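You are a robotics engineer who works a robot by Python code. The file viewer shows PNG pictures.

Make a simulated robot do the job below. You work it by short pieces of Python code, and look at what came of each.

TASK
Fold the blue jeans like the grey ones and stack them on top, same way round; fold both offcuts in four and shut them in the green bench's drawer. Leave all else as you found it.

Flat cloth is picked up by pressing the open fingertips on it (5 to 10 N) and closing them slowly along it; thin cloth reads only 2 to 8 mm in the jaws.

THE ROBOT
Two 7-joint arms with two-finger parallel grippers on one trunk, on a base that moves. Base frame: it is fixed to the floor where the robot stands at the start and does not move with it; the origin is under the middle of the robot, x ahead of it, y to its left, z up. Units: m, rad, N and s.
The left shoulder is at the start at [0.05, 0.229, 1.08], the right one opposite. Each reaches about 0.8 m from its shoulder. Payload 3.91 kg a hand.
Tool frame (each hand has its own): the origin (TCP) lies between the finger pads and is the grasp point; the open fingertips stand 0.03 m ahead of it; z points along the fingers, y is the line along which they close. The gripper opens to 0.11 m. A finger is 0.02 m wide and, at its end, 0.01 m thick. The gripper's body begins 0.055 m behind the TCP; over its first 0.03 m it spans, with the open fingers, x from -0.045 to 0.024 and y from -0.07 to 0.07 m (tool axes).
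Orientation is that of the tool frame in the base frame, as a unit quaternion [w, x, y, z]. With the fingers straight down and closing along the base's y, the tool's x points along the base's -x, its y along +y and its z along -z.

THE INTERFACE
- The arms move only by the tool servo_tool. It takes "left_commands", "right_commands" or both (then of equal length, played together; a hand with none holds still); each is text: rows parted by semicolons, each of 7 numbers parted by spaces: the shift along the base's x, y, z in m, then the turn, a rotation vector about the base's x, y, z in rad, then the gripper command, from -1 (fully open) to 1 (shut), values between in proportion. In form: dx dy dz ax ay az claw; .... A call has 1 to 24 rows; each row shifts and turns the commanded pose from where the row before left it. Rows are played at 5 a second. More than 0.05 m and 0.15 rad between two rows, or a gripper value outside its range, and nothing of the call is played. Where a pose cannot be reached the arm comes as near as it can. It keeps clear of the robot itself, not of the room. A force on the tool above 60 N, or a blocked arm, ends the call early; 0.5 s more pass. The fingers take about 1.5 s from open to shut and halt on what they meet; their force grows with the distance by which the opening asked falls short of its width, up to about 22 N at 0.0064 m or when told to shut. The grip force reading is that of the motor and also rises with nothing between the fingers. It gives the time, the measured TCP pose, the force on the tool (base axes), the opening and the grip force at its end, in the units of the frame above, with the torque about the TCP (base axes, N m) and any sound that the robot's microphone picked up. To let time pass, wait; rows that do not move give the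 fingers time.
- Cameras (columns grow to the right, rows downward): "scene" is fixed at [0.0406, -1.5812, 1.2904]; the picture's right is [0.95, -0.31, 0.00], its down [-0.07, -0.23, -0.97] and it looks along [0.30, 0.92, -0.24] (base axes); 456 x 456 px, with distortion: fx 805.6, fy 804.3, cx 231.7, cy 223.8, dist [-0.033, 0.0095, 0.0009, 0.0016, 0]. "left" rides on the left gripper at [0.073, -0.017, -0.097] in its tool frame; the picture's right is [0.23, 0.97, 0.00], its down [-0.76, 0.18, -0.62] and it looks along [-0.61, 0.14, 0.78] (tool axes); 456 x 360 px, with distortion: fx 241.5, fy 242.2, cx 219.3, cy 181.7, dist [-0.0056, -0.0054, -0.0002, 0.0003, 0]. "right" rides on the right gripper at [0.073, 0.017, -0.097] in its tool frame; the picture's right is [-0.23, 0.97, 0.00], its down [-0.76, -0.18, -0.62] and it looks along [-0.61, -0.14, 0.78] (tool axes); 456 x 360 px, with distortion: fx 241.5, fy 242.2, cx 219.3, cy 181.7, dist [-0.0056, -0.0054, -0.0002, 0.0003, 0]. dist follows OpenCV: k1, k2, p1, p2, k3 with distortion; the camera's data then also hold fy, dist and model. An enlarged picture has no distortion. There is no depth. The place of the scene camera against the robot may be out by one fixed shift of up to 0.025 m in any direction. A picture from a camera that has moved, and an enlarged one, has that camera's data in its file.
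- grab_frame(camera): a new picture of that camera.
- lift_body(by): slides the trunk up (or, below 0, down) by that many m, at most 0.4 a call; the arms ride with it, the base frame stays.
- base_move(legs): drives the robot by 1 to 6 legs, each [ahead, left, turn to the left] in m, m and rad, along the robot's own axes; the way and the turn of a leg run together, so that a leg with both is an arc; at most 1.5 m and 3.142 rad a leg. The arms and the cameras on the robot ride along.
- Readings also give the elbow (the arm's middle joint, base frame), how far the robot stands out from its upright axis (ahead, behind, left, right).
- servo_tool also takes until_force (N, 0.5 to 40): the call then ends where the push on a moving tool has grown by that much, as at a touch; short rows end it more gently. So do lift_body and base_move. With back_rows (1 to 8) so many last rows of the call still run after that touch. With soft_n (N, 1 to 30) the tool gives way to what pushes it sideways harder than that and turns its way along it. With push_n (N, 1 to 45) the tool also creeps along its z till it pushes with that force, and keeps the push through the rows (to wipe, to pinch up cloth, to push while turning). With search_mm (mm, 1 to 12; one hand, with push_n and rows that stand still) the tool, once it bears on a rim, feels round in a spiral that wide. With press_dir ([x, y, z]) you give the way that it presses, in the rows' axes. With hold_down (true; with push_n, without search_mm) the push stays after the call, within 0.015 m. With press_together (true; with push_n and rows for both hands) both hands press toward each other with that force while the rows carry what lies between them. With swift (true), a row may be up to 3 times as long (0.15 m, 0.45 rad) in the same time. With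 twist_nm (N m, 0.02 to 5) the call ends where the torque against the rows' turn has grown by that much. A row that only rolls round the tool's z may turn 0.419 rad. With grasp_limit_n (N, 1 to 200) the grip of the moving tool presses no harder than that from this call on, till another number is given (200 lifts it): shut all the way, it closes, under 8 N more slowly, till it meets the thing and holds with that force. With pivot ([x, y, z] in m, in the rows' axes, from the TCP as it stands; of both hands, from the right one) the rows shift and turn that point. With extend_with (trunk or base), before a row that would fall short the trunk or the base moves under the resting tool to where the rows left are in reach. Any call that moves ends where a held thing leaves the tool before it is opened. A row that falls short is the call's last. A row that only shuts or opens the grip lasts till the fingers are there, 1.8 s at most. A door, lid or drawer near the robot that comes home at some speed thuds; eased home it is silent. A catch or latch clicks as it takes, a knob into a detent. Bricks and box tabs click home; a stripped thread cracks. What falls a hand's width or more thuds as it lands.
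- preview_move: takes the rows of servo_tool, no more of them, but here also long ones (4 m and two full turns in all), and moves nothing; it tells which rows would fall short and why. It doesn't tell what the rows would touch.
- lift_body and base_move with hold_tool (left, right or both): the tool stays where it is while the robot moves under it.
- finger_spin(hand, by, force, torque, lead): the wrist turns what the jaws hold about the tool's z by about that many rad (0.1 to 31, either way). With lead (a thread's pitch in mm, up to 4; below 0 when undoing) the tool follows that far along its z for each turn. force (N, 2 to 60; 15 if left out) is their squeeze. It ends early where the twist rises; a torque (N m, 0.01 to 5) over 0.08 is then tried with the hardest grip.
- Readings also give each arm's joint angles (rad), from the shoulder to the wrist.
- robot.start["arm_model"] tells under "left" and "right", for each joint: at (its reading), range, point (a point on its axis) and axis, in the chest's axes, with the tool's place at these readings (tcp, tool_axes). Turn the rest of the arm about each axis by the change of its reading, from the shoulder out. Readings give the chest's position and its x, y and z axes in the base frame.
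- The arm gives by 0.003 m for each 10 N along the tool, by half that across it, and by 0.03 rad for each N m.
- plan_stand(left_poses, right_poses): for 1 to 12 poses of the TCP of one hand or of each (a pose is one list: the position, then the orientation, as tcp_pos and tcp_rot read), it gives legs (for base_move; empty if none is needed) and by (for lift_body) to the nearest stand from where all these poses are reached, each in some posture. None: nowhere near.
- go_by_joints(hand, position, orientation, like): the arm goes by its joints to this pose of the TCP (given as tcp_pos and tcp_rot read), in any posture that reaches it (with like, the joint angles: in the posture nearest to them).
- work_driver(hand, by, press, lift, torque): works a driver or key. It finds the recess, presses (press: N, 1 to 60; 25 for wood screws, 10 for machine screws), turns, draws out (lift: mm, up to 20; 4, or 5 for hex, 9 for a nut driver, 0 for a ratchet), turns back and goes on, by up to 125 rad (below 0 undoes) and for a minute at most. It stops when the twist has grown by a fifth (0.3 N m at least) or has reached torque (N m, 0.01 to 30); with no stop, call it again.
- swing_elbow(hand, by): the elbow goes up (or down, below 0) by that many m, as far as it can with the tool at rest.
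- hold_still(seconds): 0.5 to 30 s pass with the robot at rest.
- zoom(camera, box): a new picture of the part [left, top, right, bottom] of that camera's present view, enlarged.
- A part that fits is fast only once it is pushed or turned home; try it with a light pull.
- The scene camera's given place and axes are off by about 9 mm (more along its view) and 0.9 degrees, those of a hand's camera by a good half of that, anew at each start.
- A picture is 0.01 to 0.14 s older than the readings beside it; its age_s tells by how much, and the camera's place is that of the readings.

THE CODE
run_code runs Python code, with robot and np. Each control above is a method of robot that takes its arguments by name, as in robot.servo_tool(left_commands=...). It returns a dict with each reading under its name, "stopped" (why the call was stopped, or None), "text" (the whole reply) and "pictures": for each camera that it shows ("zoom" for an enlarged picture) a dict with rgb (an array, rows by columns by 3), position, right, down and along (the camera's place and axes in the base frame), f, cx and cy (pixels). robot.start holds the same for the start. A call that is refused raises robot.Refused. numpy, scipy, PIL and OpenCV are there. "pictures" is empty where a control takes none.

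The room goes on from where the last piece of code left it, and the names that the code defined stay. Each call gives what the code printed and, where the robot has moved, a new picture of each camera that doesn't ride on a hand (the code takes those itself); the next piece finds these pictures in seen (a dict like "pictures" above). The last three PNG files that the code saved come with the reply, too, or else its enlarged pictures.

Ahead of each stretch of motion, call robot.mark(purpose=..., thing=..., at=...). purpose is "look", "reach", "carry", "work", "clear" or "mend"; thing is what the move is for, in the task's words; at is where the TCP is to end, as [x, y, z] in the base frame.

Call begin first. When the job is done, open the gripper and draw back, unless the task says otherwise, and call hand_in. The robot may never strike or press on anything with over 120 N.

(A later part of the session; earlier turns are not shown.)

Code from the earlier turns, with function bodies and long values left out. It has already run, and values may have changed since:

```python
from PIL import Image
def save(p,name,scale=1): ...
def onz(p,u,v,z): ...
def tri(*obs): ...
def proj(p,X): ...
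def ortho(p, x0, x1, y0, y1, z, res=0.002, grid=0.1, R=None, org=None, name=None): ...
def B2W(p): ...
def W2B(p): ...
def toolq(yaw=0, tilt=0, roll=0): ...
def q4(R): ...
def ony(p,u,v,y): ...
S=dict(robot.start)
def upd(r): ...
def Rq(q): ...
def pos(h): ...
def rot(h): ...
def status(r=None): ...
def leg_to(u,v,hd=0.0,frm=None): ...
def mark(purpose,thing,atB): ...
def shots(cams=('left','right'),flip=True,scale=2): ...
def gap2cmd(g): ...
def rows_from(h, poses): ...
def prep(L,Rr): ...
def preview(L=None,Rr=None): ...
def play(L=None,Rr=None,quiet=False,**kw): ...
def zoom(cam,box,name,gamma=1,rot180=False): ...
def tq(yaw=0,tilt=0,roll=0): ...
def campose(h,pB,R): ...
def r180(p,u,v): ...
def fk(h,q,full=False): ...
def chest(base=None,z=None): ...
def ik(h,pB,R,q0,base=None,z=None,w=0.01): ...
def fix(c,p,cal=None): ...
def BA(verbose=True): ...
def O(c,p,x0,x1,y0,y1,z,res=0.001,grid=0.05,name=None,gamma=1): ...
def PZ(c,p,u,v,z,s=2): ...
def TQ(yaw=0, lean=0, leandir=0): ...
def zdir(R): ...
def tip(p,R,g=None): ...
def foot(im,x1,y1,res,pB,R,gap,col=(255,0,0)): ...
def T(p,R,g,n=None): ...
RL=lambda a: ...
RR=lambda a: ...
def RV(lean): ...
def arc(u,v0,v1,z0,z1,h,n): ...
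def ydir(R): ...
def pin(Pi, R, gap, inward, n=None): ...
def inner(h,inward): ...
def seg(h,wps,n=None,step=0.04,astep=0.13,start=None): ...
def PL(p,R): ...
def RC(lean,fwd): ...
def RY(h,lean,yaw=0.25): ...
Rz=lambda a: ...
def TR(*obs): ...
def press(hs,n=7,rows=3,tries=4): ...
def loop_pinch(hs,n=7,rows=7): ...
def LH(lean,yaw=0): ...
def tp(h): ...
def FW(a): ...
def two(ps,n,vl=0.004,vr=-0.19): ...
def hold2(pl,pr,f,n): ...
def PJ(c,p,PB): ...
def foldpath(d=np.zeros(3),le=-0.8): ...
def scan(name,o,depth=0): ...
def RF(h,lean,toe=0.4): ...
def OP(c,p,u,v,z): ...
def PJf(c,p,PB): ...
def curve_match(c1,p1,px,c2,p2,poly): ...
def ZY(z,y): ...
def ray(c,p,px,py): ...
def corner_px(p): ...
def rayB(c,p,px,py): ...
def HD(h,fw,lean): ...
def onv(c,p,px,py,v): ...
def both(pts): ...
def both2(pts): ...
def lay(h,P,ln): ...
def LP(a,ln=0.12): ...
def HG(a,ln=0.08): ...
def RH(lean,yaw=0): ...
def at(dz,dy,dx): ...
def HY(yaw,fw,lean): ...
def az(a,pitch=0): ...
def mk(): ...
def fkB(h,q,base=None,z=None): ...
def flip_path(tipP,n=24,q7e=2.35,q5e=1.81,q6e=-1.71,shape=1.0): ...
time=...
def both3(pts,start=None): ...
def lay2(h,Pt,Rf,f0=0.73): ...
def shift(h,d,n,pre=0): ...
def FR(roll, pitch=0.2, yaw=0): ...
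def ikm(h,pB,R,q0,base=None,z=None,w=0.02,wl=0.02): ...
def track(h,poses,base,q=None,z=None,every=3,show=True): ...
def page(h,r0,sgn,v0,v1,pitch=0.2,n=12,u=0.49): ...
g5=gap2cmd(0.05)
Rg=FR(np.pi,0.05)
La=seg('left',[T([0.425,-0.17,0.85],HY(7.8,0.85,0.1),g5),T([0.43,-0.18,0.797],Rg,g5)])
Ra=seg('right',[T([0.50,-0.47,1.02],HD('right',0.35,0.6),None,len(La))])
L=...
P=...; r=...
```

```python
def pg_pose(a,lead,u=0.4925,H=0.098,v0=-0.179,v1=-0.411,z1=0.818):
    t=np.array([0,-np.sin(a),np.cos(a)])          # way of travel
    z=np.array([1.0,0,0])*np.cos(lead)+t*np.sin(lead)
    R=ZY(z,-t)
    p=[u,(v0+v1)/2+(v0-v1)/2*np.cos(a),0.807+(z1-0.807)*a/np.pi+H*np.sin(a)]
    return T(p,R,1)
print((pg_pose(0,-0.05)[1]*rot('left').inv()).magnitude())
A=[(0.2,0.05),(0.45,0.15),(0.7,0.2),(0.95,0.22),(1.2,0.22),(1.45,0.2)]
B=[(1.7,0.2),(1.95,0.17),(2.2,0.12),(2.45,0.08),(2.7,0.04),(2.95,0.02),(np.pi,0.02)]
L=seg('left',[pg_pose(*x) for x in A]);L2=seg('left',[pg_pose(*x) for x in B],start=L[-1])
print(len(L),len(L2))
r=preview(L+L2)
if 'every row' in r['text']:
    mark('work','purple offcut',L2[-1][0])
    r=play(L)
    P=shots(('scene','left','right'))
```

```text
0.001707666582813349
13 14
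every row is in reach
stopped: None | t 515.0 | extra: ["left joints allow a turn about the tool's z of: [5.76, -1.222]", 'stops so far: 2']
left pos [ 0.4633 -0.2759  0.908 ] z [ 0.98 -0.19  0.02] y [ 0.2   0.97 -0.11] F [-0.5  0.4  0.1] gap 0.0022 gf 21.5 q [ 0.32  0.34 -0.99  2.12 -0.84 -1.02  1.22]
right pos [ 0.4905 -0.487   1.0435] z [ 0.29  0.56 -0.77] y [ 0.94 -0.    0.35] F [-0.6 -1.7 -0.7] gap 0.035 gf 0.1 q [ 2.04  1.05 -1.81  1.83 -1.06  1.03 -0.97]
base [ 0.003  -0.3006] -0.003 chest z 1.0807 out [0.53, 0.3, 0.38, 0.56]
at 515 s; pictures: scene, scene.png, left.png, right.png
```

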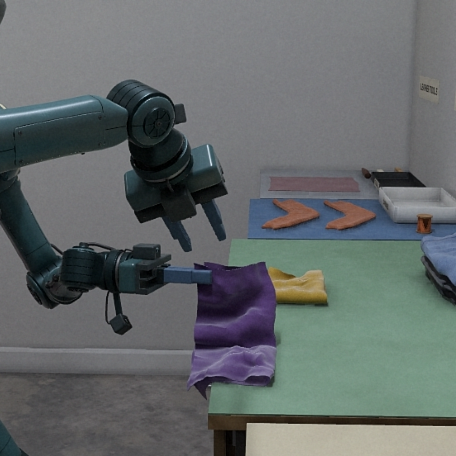

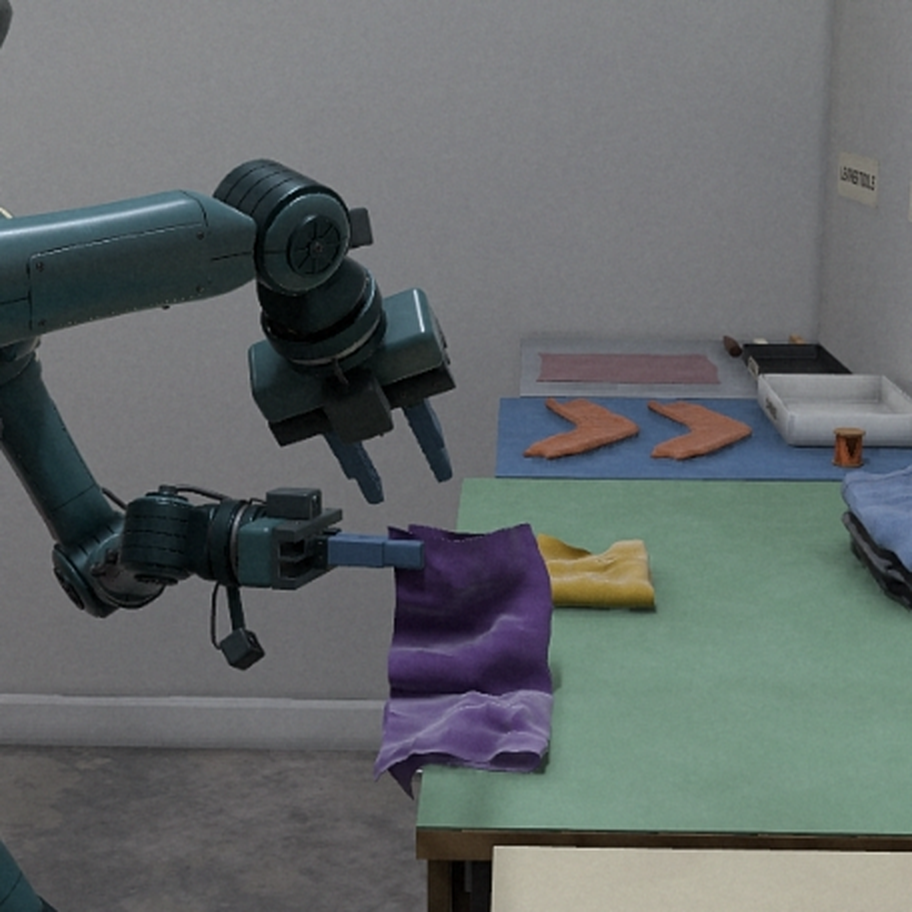

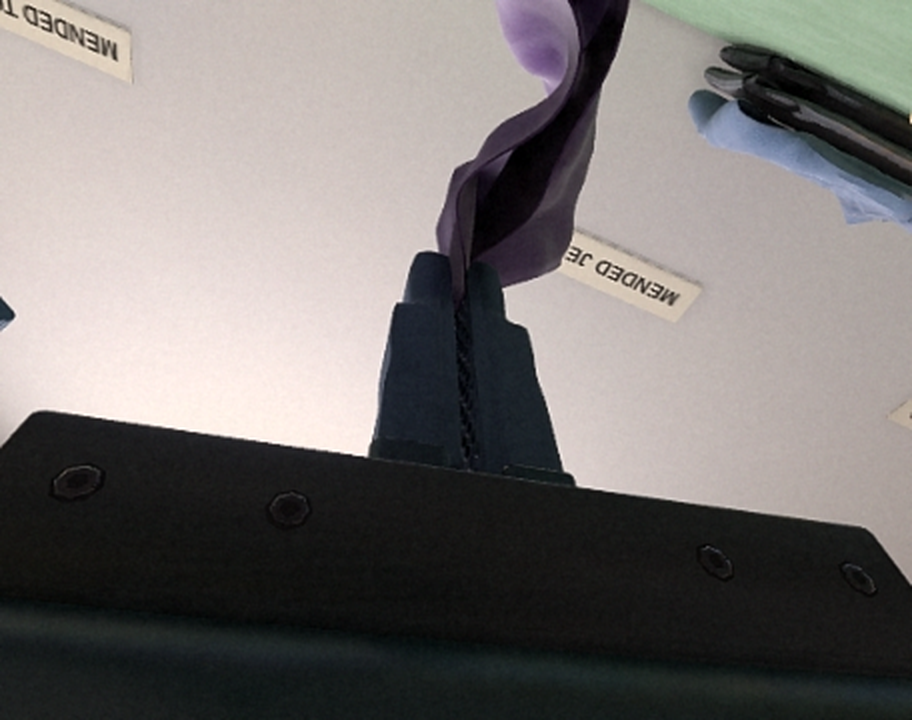

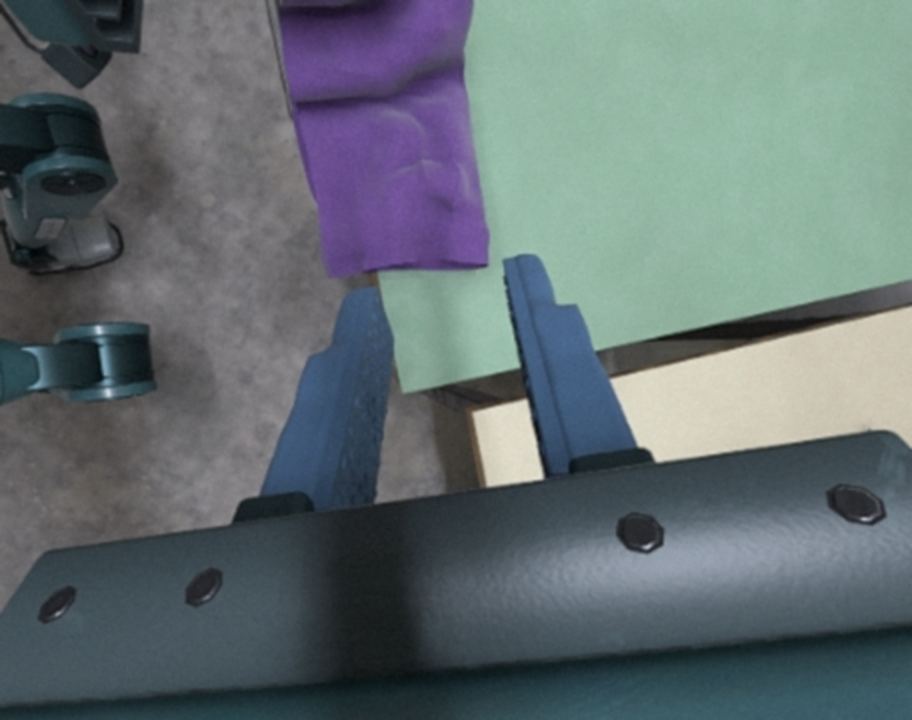

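```python
L=seg('left',[pg_pose(*x) for x in [(1.7,0.22),(1.95,0.22),(2.2,0.2),(2.45,0.15),(2.7,0.1),(2.85,0.06)]])
r=play(L);time.sleep(0.5)
P=shots(('scene','left','right'))
```

```text
stopped: None | t 518.1 | extra: ["left joints allow a turn about the tool's z of: [4.189, -1.571]", 'stops so far: 2']
left pos [ 0.4627 -0.405   0.8474] z [ 1.   -0.02 -0.06] y [0.06 0.29 0.96] F [-0.3  0.2  0.3] gap 0.0022 gf 21.8 q [ 0.65 -0.04 -1.44  1.59 -0.86 -1.49  0.16]
right pos [ 0.4906 -0.4869  1.0436] z [ 0.29  0.56 -0.77] y [ 0.94 -0.    0.35] F [-0.7 -2.1 -0.7] gap 0.035 gf 0.0 q [ 2.04  1.05 -1.81  1.83 -1.06  1.03 -0.97]
base [ 0.0031 -0.3006] -0.003 chest z 1.0809 out [0.53, 0.3, 0.3, 0.56]
at 518 s; pictures: scene, scene.png, left.png, right.png
```

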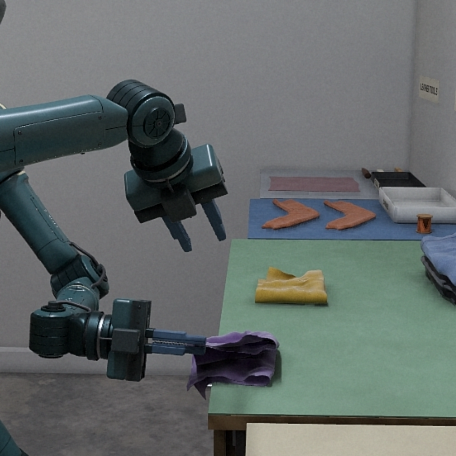

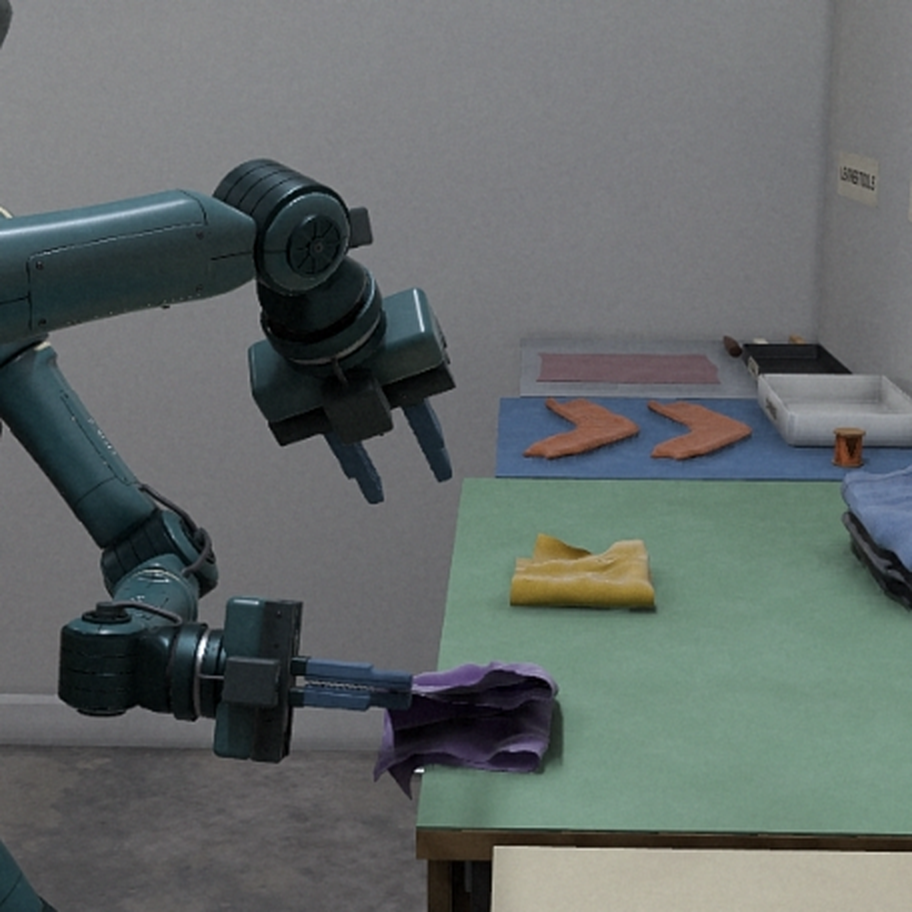

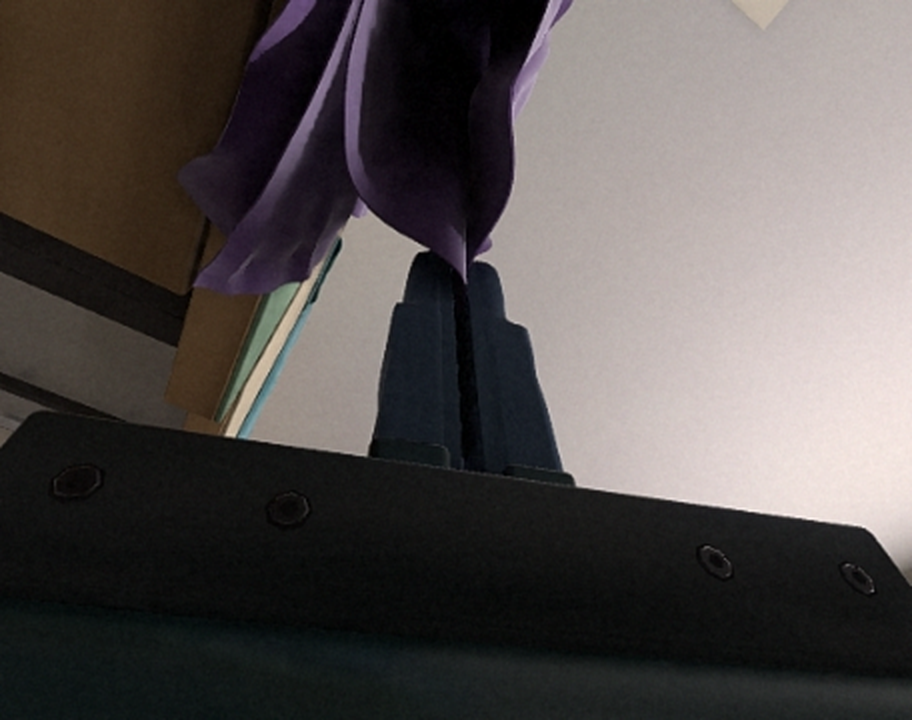

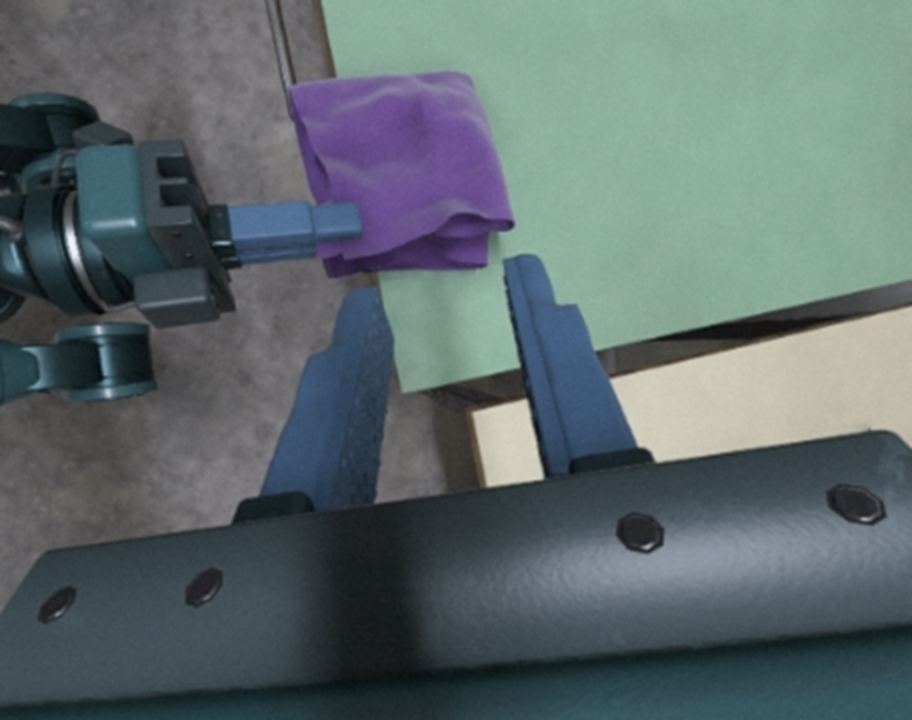

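```python
z1=zoom('scene',[180,315,290,405],'z1.png',0.6)
z2=zoom('right',[130,25,275,150],'z2.png',0.7)
for nm,px,z in [('topfar',(513,226),0.84),('botfar',(487,267),0.81),('botnear',(329,277),0.79),('topnear',(322,260),0.845),('foldfar',(468,72),0.83),('foldnear',(290,88),0.82)]:
    print(nm,PZ('right',P['right'],*px,z))
print(TR(('right',P['right'],513,226),('scene',P['scene'],557,690)))
print(tp('left'),PJ('right',P['right'],tp('left')+[0,0,0.01]))
```

```text
topfar [ 0.6015 -0.4171  0.84  ]
botfar [ 0.5883 -0.4386  0.81  ]
botnear [ 0.4718 -0.4257  0.79  ]
topnear [ 0.4681 -0.4232  0.845 ]
foldfar [ 0.5919 -0.3045  0.83  ]
foldnear [ 0.4689 -0.3024  0.82  ]
(array([ 0.5933, -0.4209,  0.8576]), [0.0006, 0.0006])
[ 0.4927 -0.4056  0.8456] [356. 223.]
at 518 s; pictures: z1.png, z2.png
```

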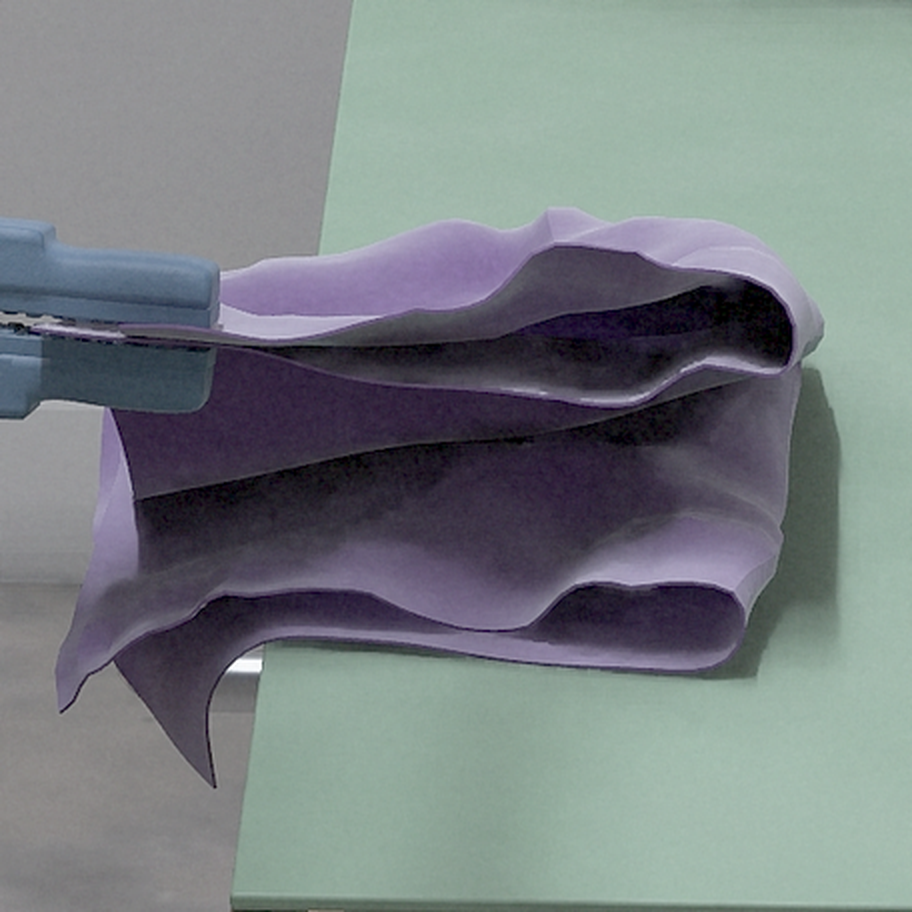

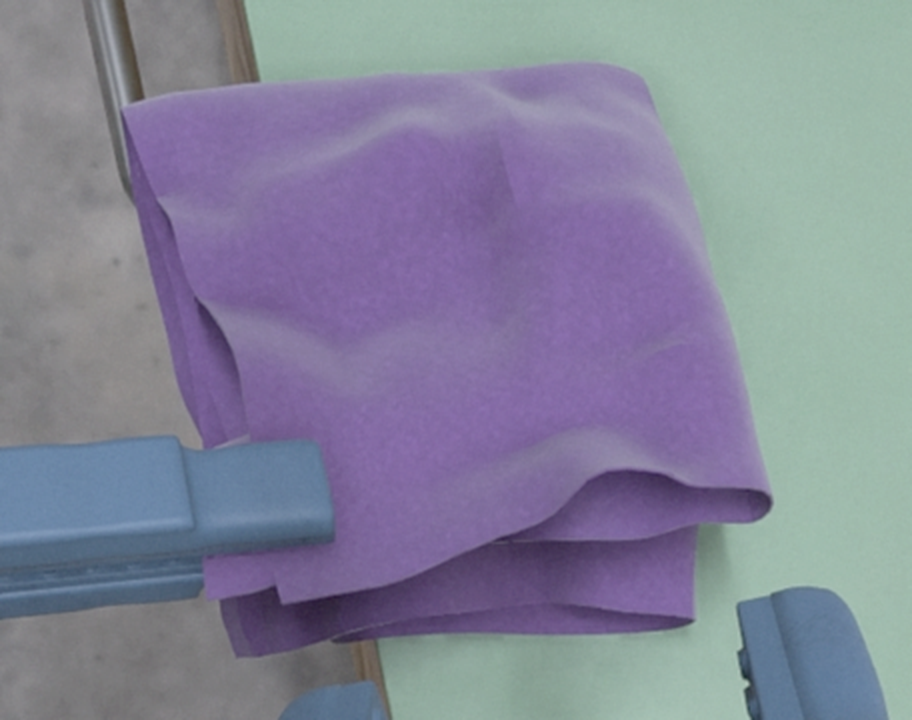

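```python
Pt=np.array([0.491,-0.412,0.818]);dn=[0,0,-1]
Re=FR(0,0.08,-0.09)
L=seg('left',[T(Pt+[0,0,0.008],Re,1,2),T(Pt,Re,1,1),(None,None,None,1),pin(Pt,Re,0.026,dn,3)])
Lb=seg('left',[pin(Pt+[-0.012,-0.005,-0.004],FR(0,0.22,-0.07),0.028,dn,2),pin(Pt+[-0.034,-0.012,-0.003],FR(0,0.35,-0.05),0.03,dn,2),pin(Pt+[-0.065,-0.008,0.004],FR(0,0.45,0),0.036,dn,2)],start=L[-1])
r=preview(L+Lb)
if 'every row' in r['text']:
    r=play(L,quiet=True)
    mark('clear','purple offcut',Lb[-1][0])
    r=play(Lb);time.sleep(0.8)
    P=shots(('left','right'))
    z1=zoom('scene',[180,315,290,405],'z1.png',0.6)
```

```text
every row is in reach
stopped: None | t 522.0 | extra: ["left joints allow a turn about the tool's z of: [3.84, -0.524]", 'stops so far: 2']
left pos [ 0.4059 -0.4196  0.8512] z [ 0.9  -0.   -0.43] y [ 0.43 -0.    0.9 ] F [-0.1  0.1  0.3] gap 0.0363 gf 0.0 q [ 0.63 -0.15 -1.38  1.75 -0.52 -1.77 -0.33]
right pos [ 0.4905 -0.487   1.0436] z [ 0.29  0.56 -0.77] y [ 0.94 -0.    0.35] F [-0.6 -1.8 -0.9] gap 0.035 gf 0.0 q [ 2.04  1.05 -1.81  1.83 -1.06  1.03 -0.97]
base [ 0.003  -0.3006] -0.003 chest z 1.0801 out [0.53, 0.3, 0.3, 0.56]
at 522 s; pictures: scene, left.png, right.png, z1.png
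```

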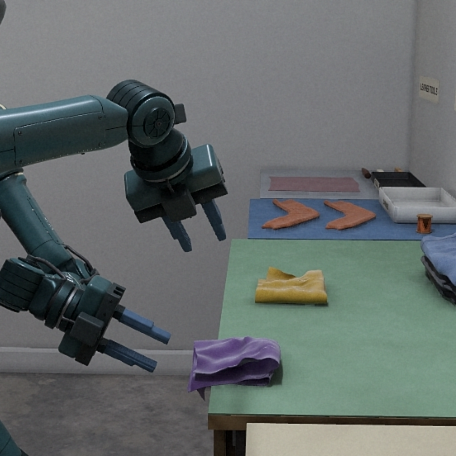

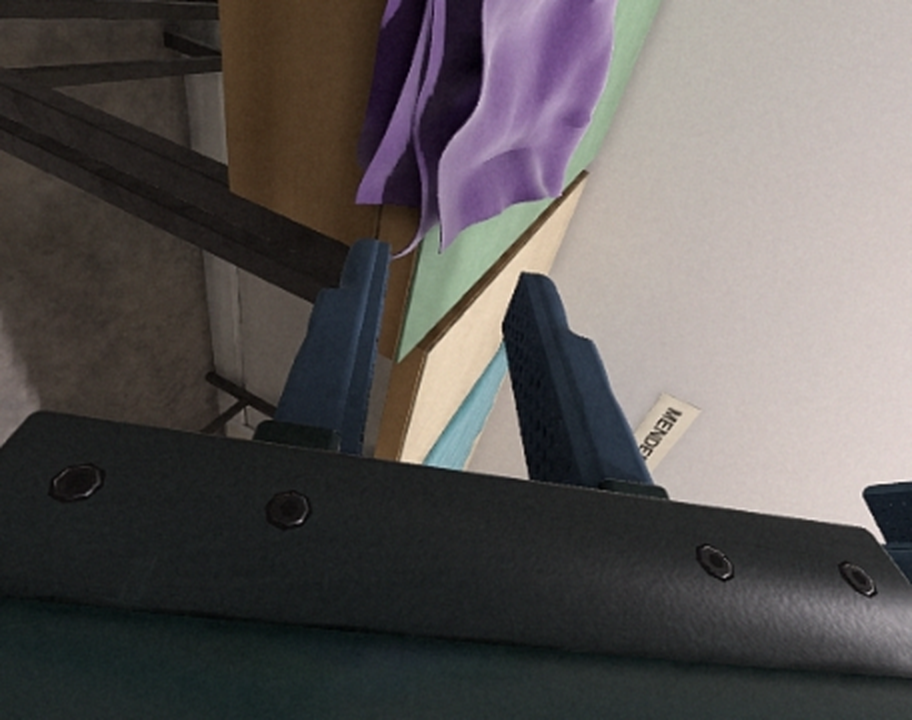

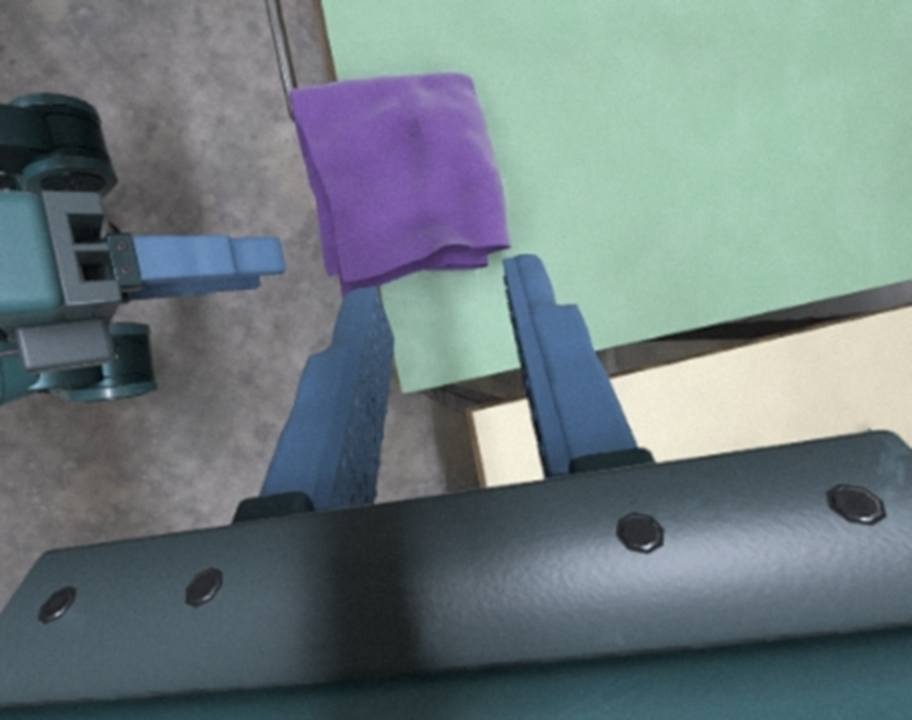

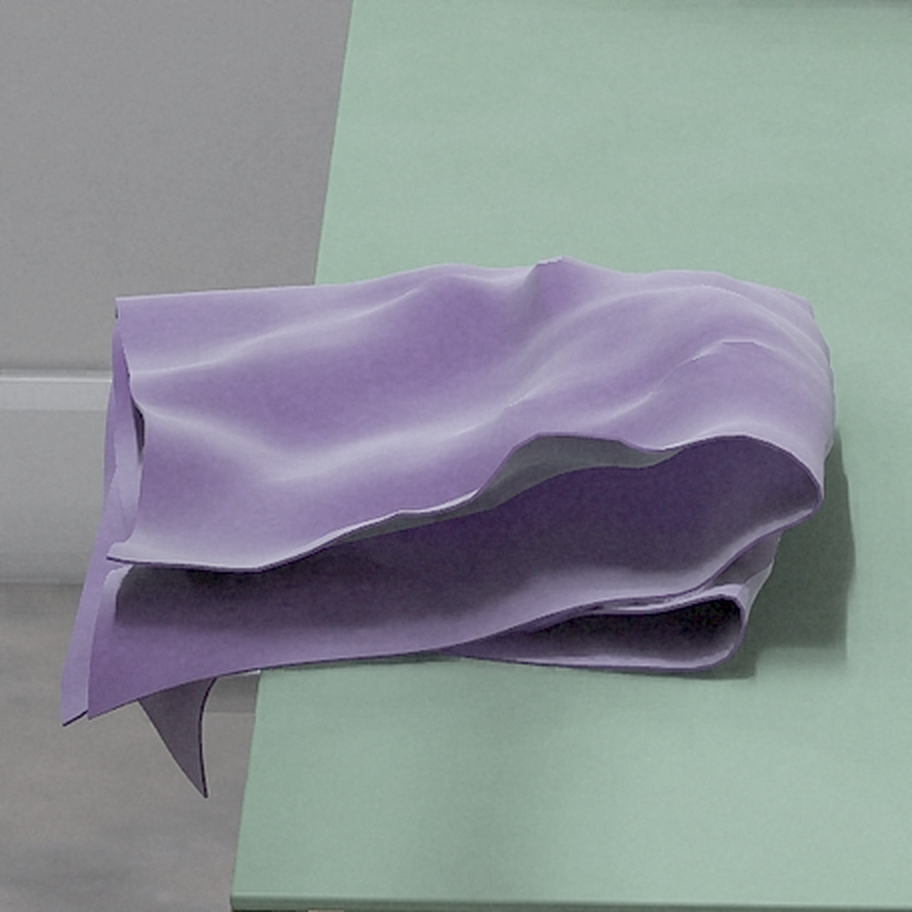

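```python
z2=zoom('left',[150,0,330,150],'z2.png',0.55)
Image.open('z2.png').rotate(90,expand=True).save('z2.png')
z3=zoom('right',[130,25,275,160],'z3.png',0.7)
# edges seen by the left camera, put on planes of constant u
for nm,pxs in [('top',[(443,250),(442,165),(478,100),(486,0)]),('3rd',[(428,200),(418,120),(432,50)]),('2nd',[(358,200),(395,110),(420,20)]),('bot',[(362,140),(375,60),(383,0)])]:
    for px in pxs:
        o,d=rayB('left',P['left'],*px)
        print(nm,px,[(o+d*(u-o[0])/d[0]).round(3) for u in(0.465,0.48)])
for px in [(292,92),(305,150),(315,190),(328,272),(343,285)]: print(px,PZ('right',P['right'],*px,0.80),PZ('right',P['right'],*px,0.83))
```

```text
top (443, 250) [array([ 0.465, -0.428,  0.824]), array([ 0.48 , -0.435,  0.819])]
top (442, 165) [array([ 0.465, -0.4  ,  0.817]), array([ 0.48 , -0.404,  0.811])]
top (478, 100) [array([ 0.465, -0.378,  0.824]), array([ 0.48 , -0.381,  0.819])]
top (486, 0) [array([ 0.465, -0.354,  0.819]), array([ 0.48 , -0.355,  0.814])]
3rd (428, 200) [array([ 0.465, -0.413,  0.815]), array([ 0.48 , -0.419,  0.809])]
3rd (418, 120) [array([ 0.465, -0.389,  0.806]), array([ 0.48 , -0.393,  0.799])]
3rd (432, 50) [array([ 0.465, -0.369,  0.806]), array([ 0.48 , -0.371,  0.799])]
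2nd (358, 200) [array([ 0.465, -0.423,  0.787]), array([ 0.48 , -0.43 ,  0.778])]
2nd (395, 110) [array([ 0.465, -0.389,  0.797]), array([ 0.48 , -0.392,  0.789])]
2nd (420, 20) [array([ 0.465, -0.363,  0.801]), array([ 0.48 , -0.364,  0.793])]
bot (362, 140) [array([ 0.465, -0.401,  0.786]), array([ 0.48 , -0.406,  0.777])]
bot (375, 60) [array([ 0.465, -0.377,  0.787]), array([ 0.48 , -0.379,  0.779])]
bot (383, 0) [array([ 0.465, -0.361,  0.788]), array([ 0.48 , -0.362,  0.779])]
(292, 92) [ 0.4702 -0.2946  0.8   ] [ 0.4695 -0.3103  0.83  ]
(305, 150) [ 0.4716 -0.3358  0.8   ] [ 0.4708 -0.3481  0.83  ]
(315, 190) [ 0.4733 -0.3645  0.8   ] [ 0.4724 -0.3745  0.83  ]
(328, 272) [ 0.4715 -0.4236  0.8   ] [ 0.4707 -0.4286  0.83  ]
(343, 285) [ 0.4804 -0.4344  0.8   ] [ 0.4789 -0.4385  0.83  ]
at 522 s; pictures: z2.png, z3.png
```

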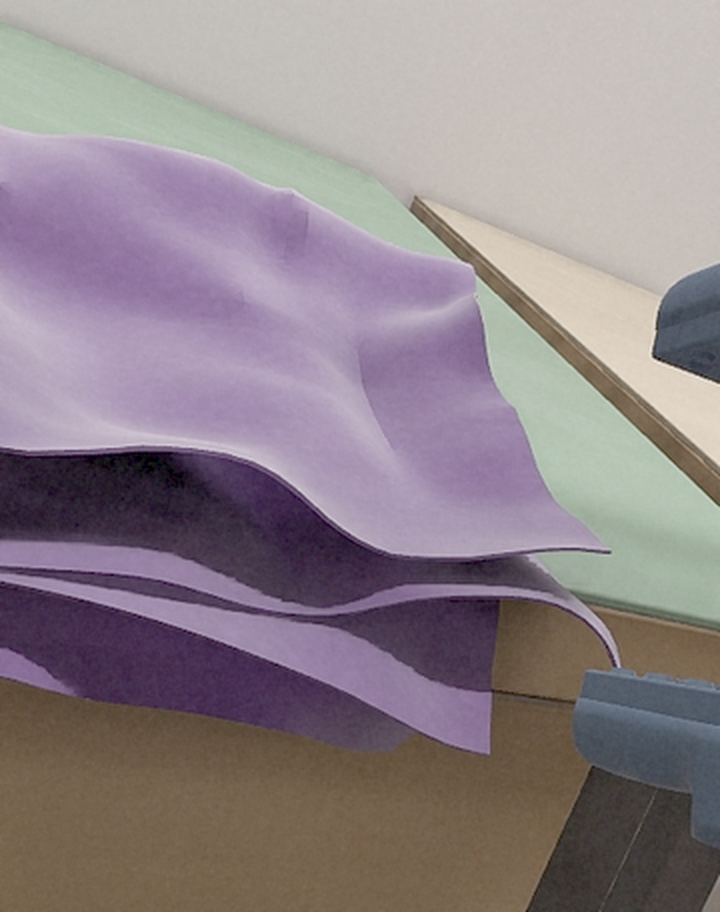

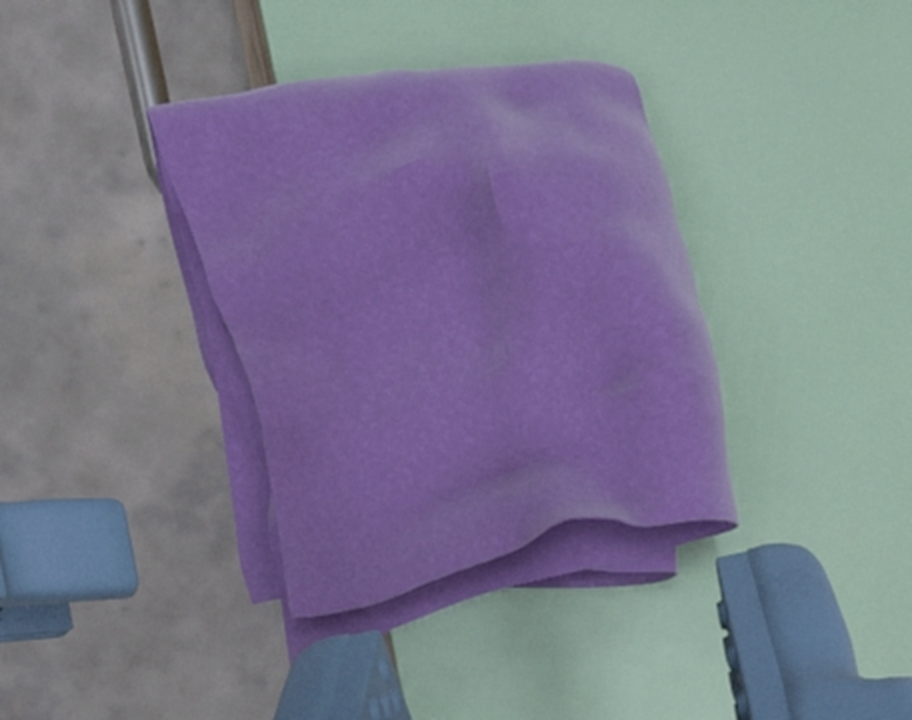

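```python
g36=gap2cmd(0.036)
Rh=FR(0,1.22)
L=seg('left',[T([0.425,-0.34,0.825],FR(0,0.7),g36),T([0.43,-0.25,0.80],FR(0,1.05),g36),T([0.448,-0.225,0.772],Rh,g36)])
Ld=seg('left',[T([0.473,-0.225,0.718],Rh,g36)],start=L[-1])
Lp=seg('left',[T([0.36,-0.225,0.718],FR(0,1.35),1),T([0.24,-0.225,0.718],FR(0,1.5),1)],start=Ld[-1])
r=preview(L+Ld+Lp);print(len(L))
track('left',L+Ld+Lp,None)
if 'every row' in r['text']:
    mark('reach',"green bench's drawer",Ld[-1][0])
    r=play(L)
    P=shots(('scene','left','right'))
```

```text
every row is in reach
7
   0 [ 0.48 -0.09 -1.2   1.91 -0.52 -1.76 -0.53] 0.0 0.0 dq 0.2 [ 0.2  -0.12  0.81]
   3 [ 0.24 -0.1  -0.73  2.11 -0.35 -1.86 -1.  ] 0.0 0.0 dq 0.14 [ 0.14 -0.12  0.79]
   6 [ 0.31 -0.09 -0.46  1.98 -0.11 -1.99 -1.16] 0.0001 0.001 dq 0.08 [ 0.17 -0.11  0.79]
   9 [ 0.24 -0.01 -0.5   1.92 -0.05 -1.87 -1.08] 0.0 0.0 dq 0.11 [ 0.14 -0.09  0.78]
   12 [-0.14 -0.28 -0.44  2.2  -0.41 -1.99 -1.38] 0.0001 0.001 dq 0.2 [ 0.03 -0.16  0.78]
   14 [-0.42 -0.37 -0.51  2.36 -0.59 -1.99 -1.49] 0.0001 0.001 dq 0.13 [-0.05 -0.19  0.81]
stopped: None | t 523.8 | extra: ["left joints allow a turn about the tool's z of: [3.316, -1.396]", 'stops so far: 2']
left pos [ 0.4381 -0.2253  0.8005] z [ 0.34 -0.   -0.94] y [ 0.94 -0.    0.34] F [-0.2  0.   0.3] gap 0.0363 gf 0.1 q [ 0.54  0.22 -0.75  1.97  0.31 -1.95 -0.72]
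right pos [ 0.4904 -0.4869  1.0438] z [ 0.29  0.56 -0.77] y [ 0.94 -0.    0.35] F [-0.8 -1.8 -0.6] gap 0.035 gf 0.1 q [ 2.04  1.05 -1.81  1.83 -1.06  1.03 -0.97]
base [ 0.003  -0.3006] -0.003 chest z 1.0798 out [0.53, 0.3, 0.35, 0.56]
at 524 s; pictures: scene, scene.png, left.png, right.png
```

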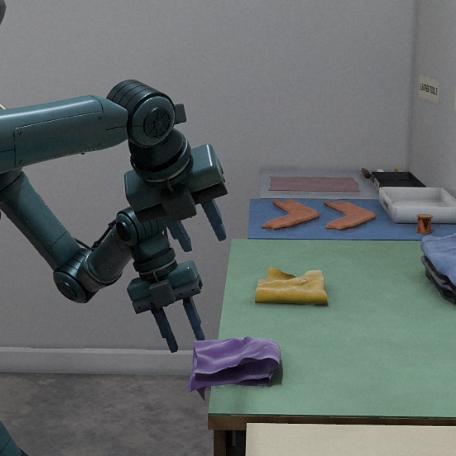

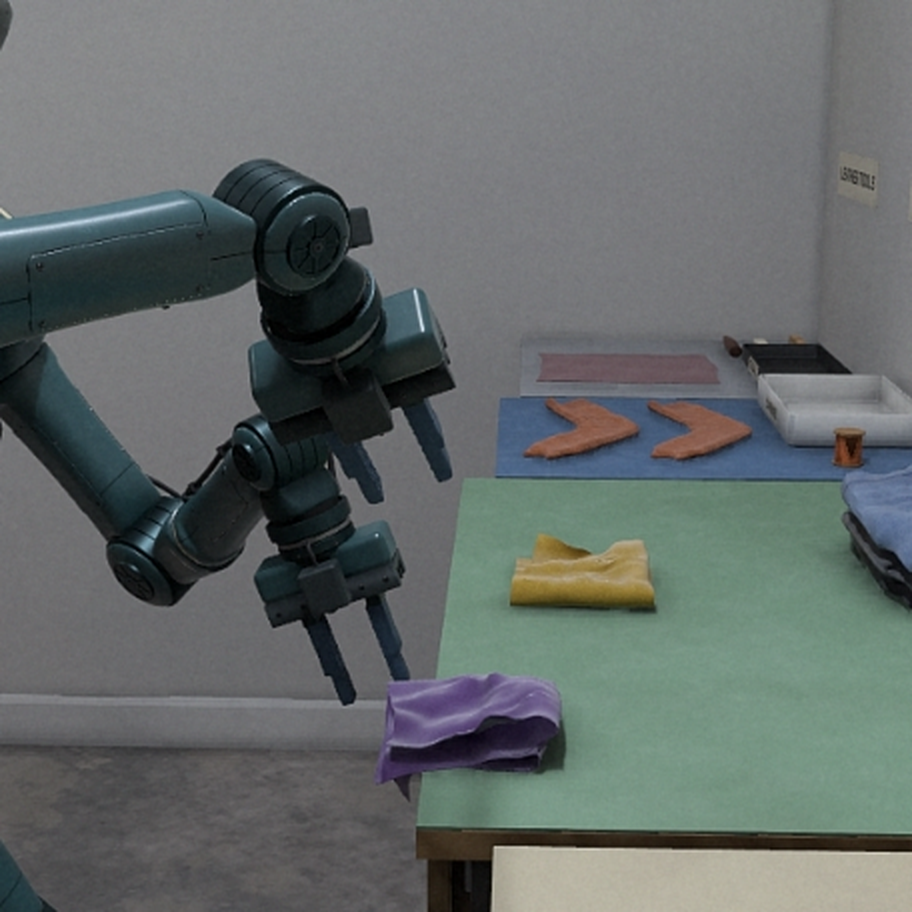

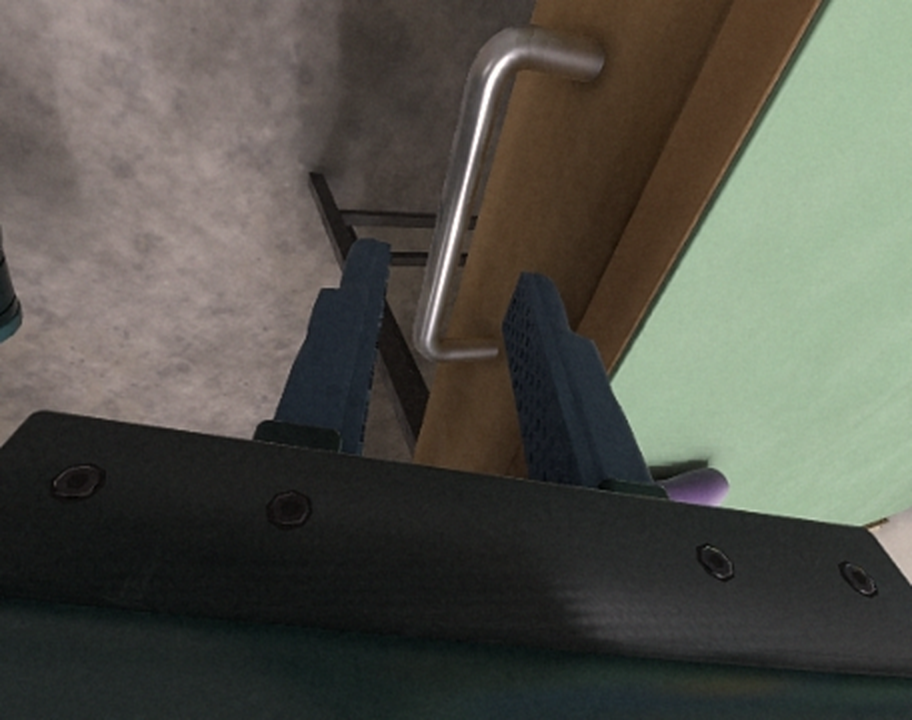

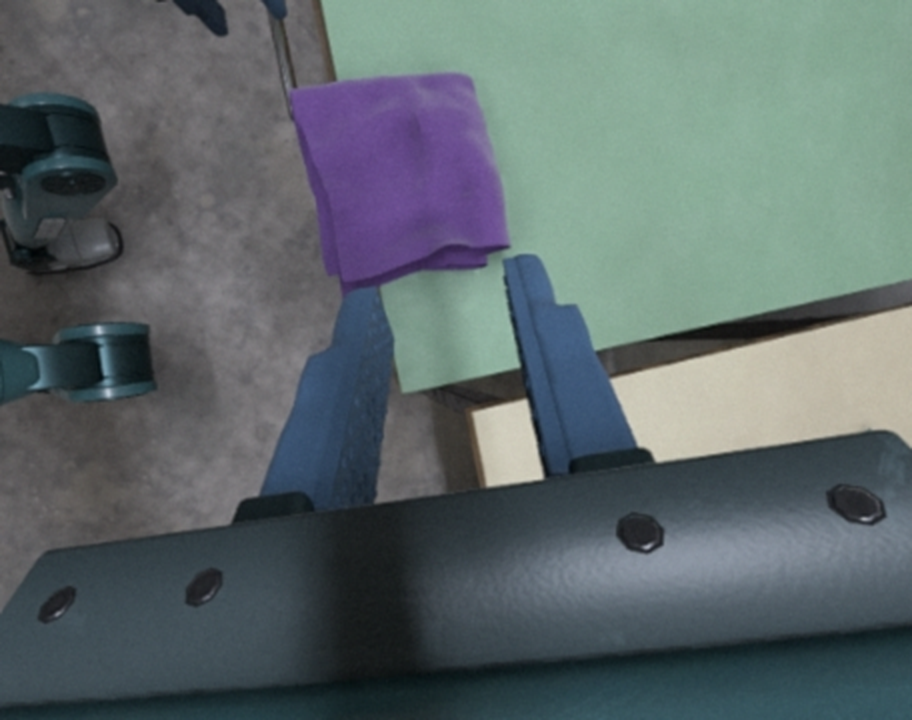

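```python
for px in [(490,68),(460,200),(428,342),(600,60),(497,351)]:
    print(px,[PZ('left',P['left'],*px,z).round(4) for z in(0.726,0.731,0.736)])
for px in [(822,0),(612,375)]: print('top edge',PZ('left',P['left'],*px,0.803))
print(S['left_elbow'],W2B(S['left_elbow']))
# bar's thickness
a=PZ('left',P['left'],443,200,0.731);b=PZ('left',P['left'],477,205,0.731);print(np.linalg.norm(a-b))
```

```text
(490, 68) [array([ 0.4696, -0.1766,  0.726 ]), array([ 0.467, -0.176,  0.731]), array([ 0.4645, -0.1754,  0.736 ])]
(460, 200) [array([ 0.4708, -0.2199,  0.726 ]), array([ 0.4682, -0.218 ,  0.731 ]), array([ 0.4656, -0.216 ,  0.736 ])]
(428, 342) [array([ 0.4727, -0.2872,  0.726 ]), array([ 0.4701, -0.2832,  0.731 ]), array([ 0.4674, -0.2791,  0.736 ])]
(600, 60) [array([ 0.5095, -0.1676,  0.726 ]), array([ 0.5057, -0.1673,  0.731 ]), array([ 0.5019, -0.167 ,  0.736 ])]
(497, 351) [array([ 0.512 , -0.2951,  0.726 ]), array([ 0.5081, -0.2908,  0.731 ]), array([ 0.5042, -0.2864,  0.736 ])]
top edge [ 0.4961 -0.1445  0.803 ]
top edge [ 0.4981 -0.2413  0.803 ]
[0.203, -0.09, 0.8251] [ 0.2215 -0.0151  0.8251]
0.014002367892271862
at 524 s; pictures: none, as the robot has not moved
```

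```python
g3=gap2cmd(0.03)
L=seg('left',[T([0.462,-0.228,0.748],Rh,g3,2),T([0.474,-0.229,0.716],Rh,g3,3),(None,None,1,1),(None,None,1,1)])
r=play(L)
F0=W2B(S['left_contact_force'])
if not r['stopped'] and S['left_finger_gap']>0.006:
    mark('work',"green bench's drawer",[0.24,-0.229,0.745])
    L=seg('left',[(pos('left')+[-0.04,0,0],None,1,4)])
    r=play(L,soft_n=8,until_force=30)
P=shots(('scene','left','right'))
```

```text
stopped: None | t 526.0 | extra: ["left joints allow a turn about the tool's z of: [3.316, -1.396]", 'stops so far: 2']
left pos [ 0.4623 -0.2289  0.7435] z [ 0.34 -0.   -0.94] y [0.94 0.01 0.34] F [-2.9 -0.6  0.3] gap 0.012 gf 21.8 q [ 0.51  0.22 -0.78  1.8   0.27 -1.74 -0.74]
right pos [ 0.4904 -0.4869  1.0437] z [ 0.29  0.56 -0.77] y [ 0.94 -0.    0.35] F [-0.7 -2.1 -0.7] gap 0.035 gf 0.1 q [ 2.04  1.05 -1.81  1.83 -1.06  1.03 -0.97]
base [ 0.003  -0.3005] -0.003 chest z 1.0798 out [0.53, 0.3, 0.35, 0.56]
stopped: None | t 528.1 | extra: ["left joints allow a turn about the tool's z of: [3.491, -1.222]", 'stops so far: 2']
left pos [ 0.4267 -0.2296  0.7434] z [ 0.35  0.   -0.94] y [0.94 0.02 0.35] F [ 8.8 -2.2  0.5] gap 0.0118 gf 22.1 q [ 0.43  0.25 -0.82  1.93  0.22 -1.79 -0.68]
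right pos [ 0.4912 -0.4871  1.0433] z [ 0.29  0.56 -0.77] y [ 0.94 -0.    0.35] F [-0.7 -1.5 -0.8] gap 0.035 gf 0.0 q [ 2.04  1.05 -1.81  1.83 -1.06  1.03 -0.97]
base [ 0.0031 -0.3006] -0.003 chest z 1.0798 out [0.53, 0.3, 0.36, 0.56]
at 528 s; pictures: scene, scene.png, left.png, right.png
```

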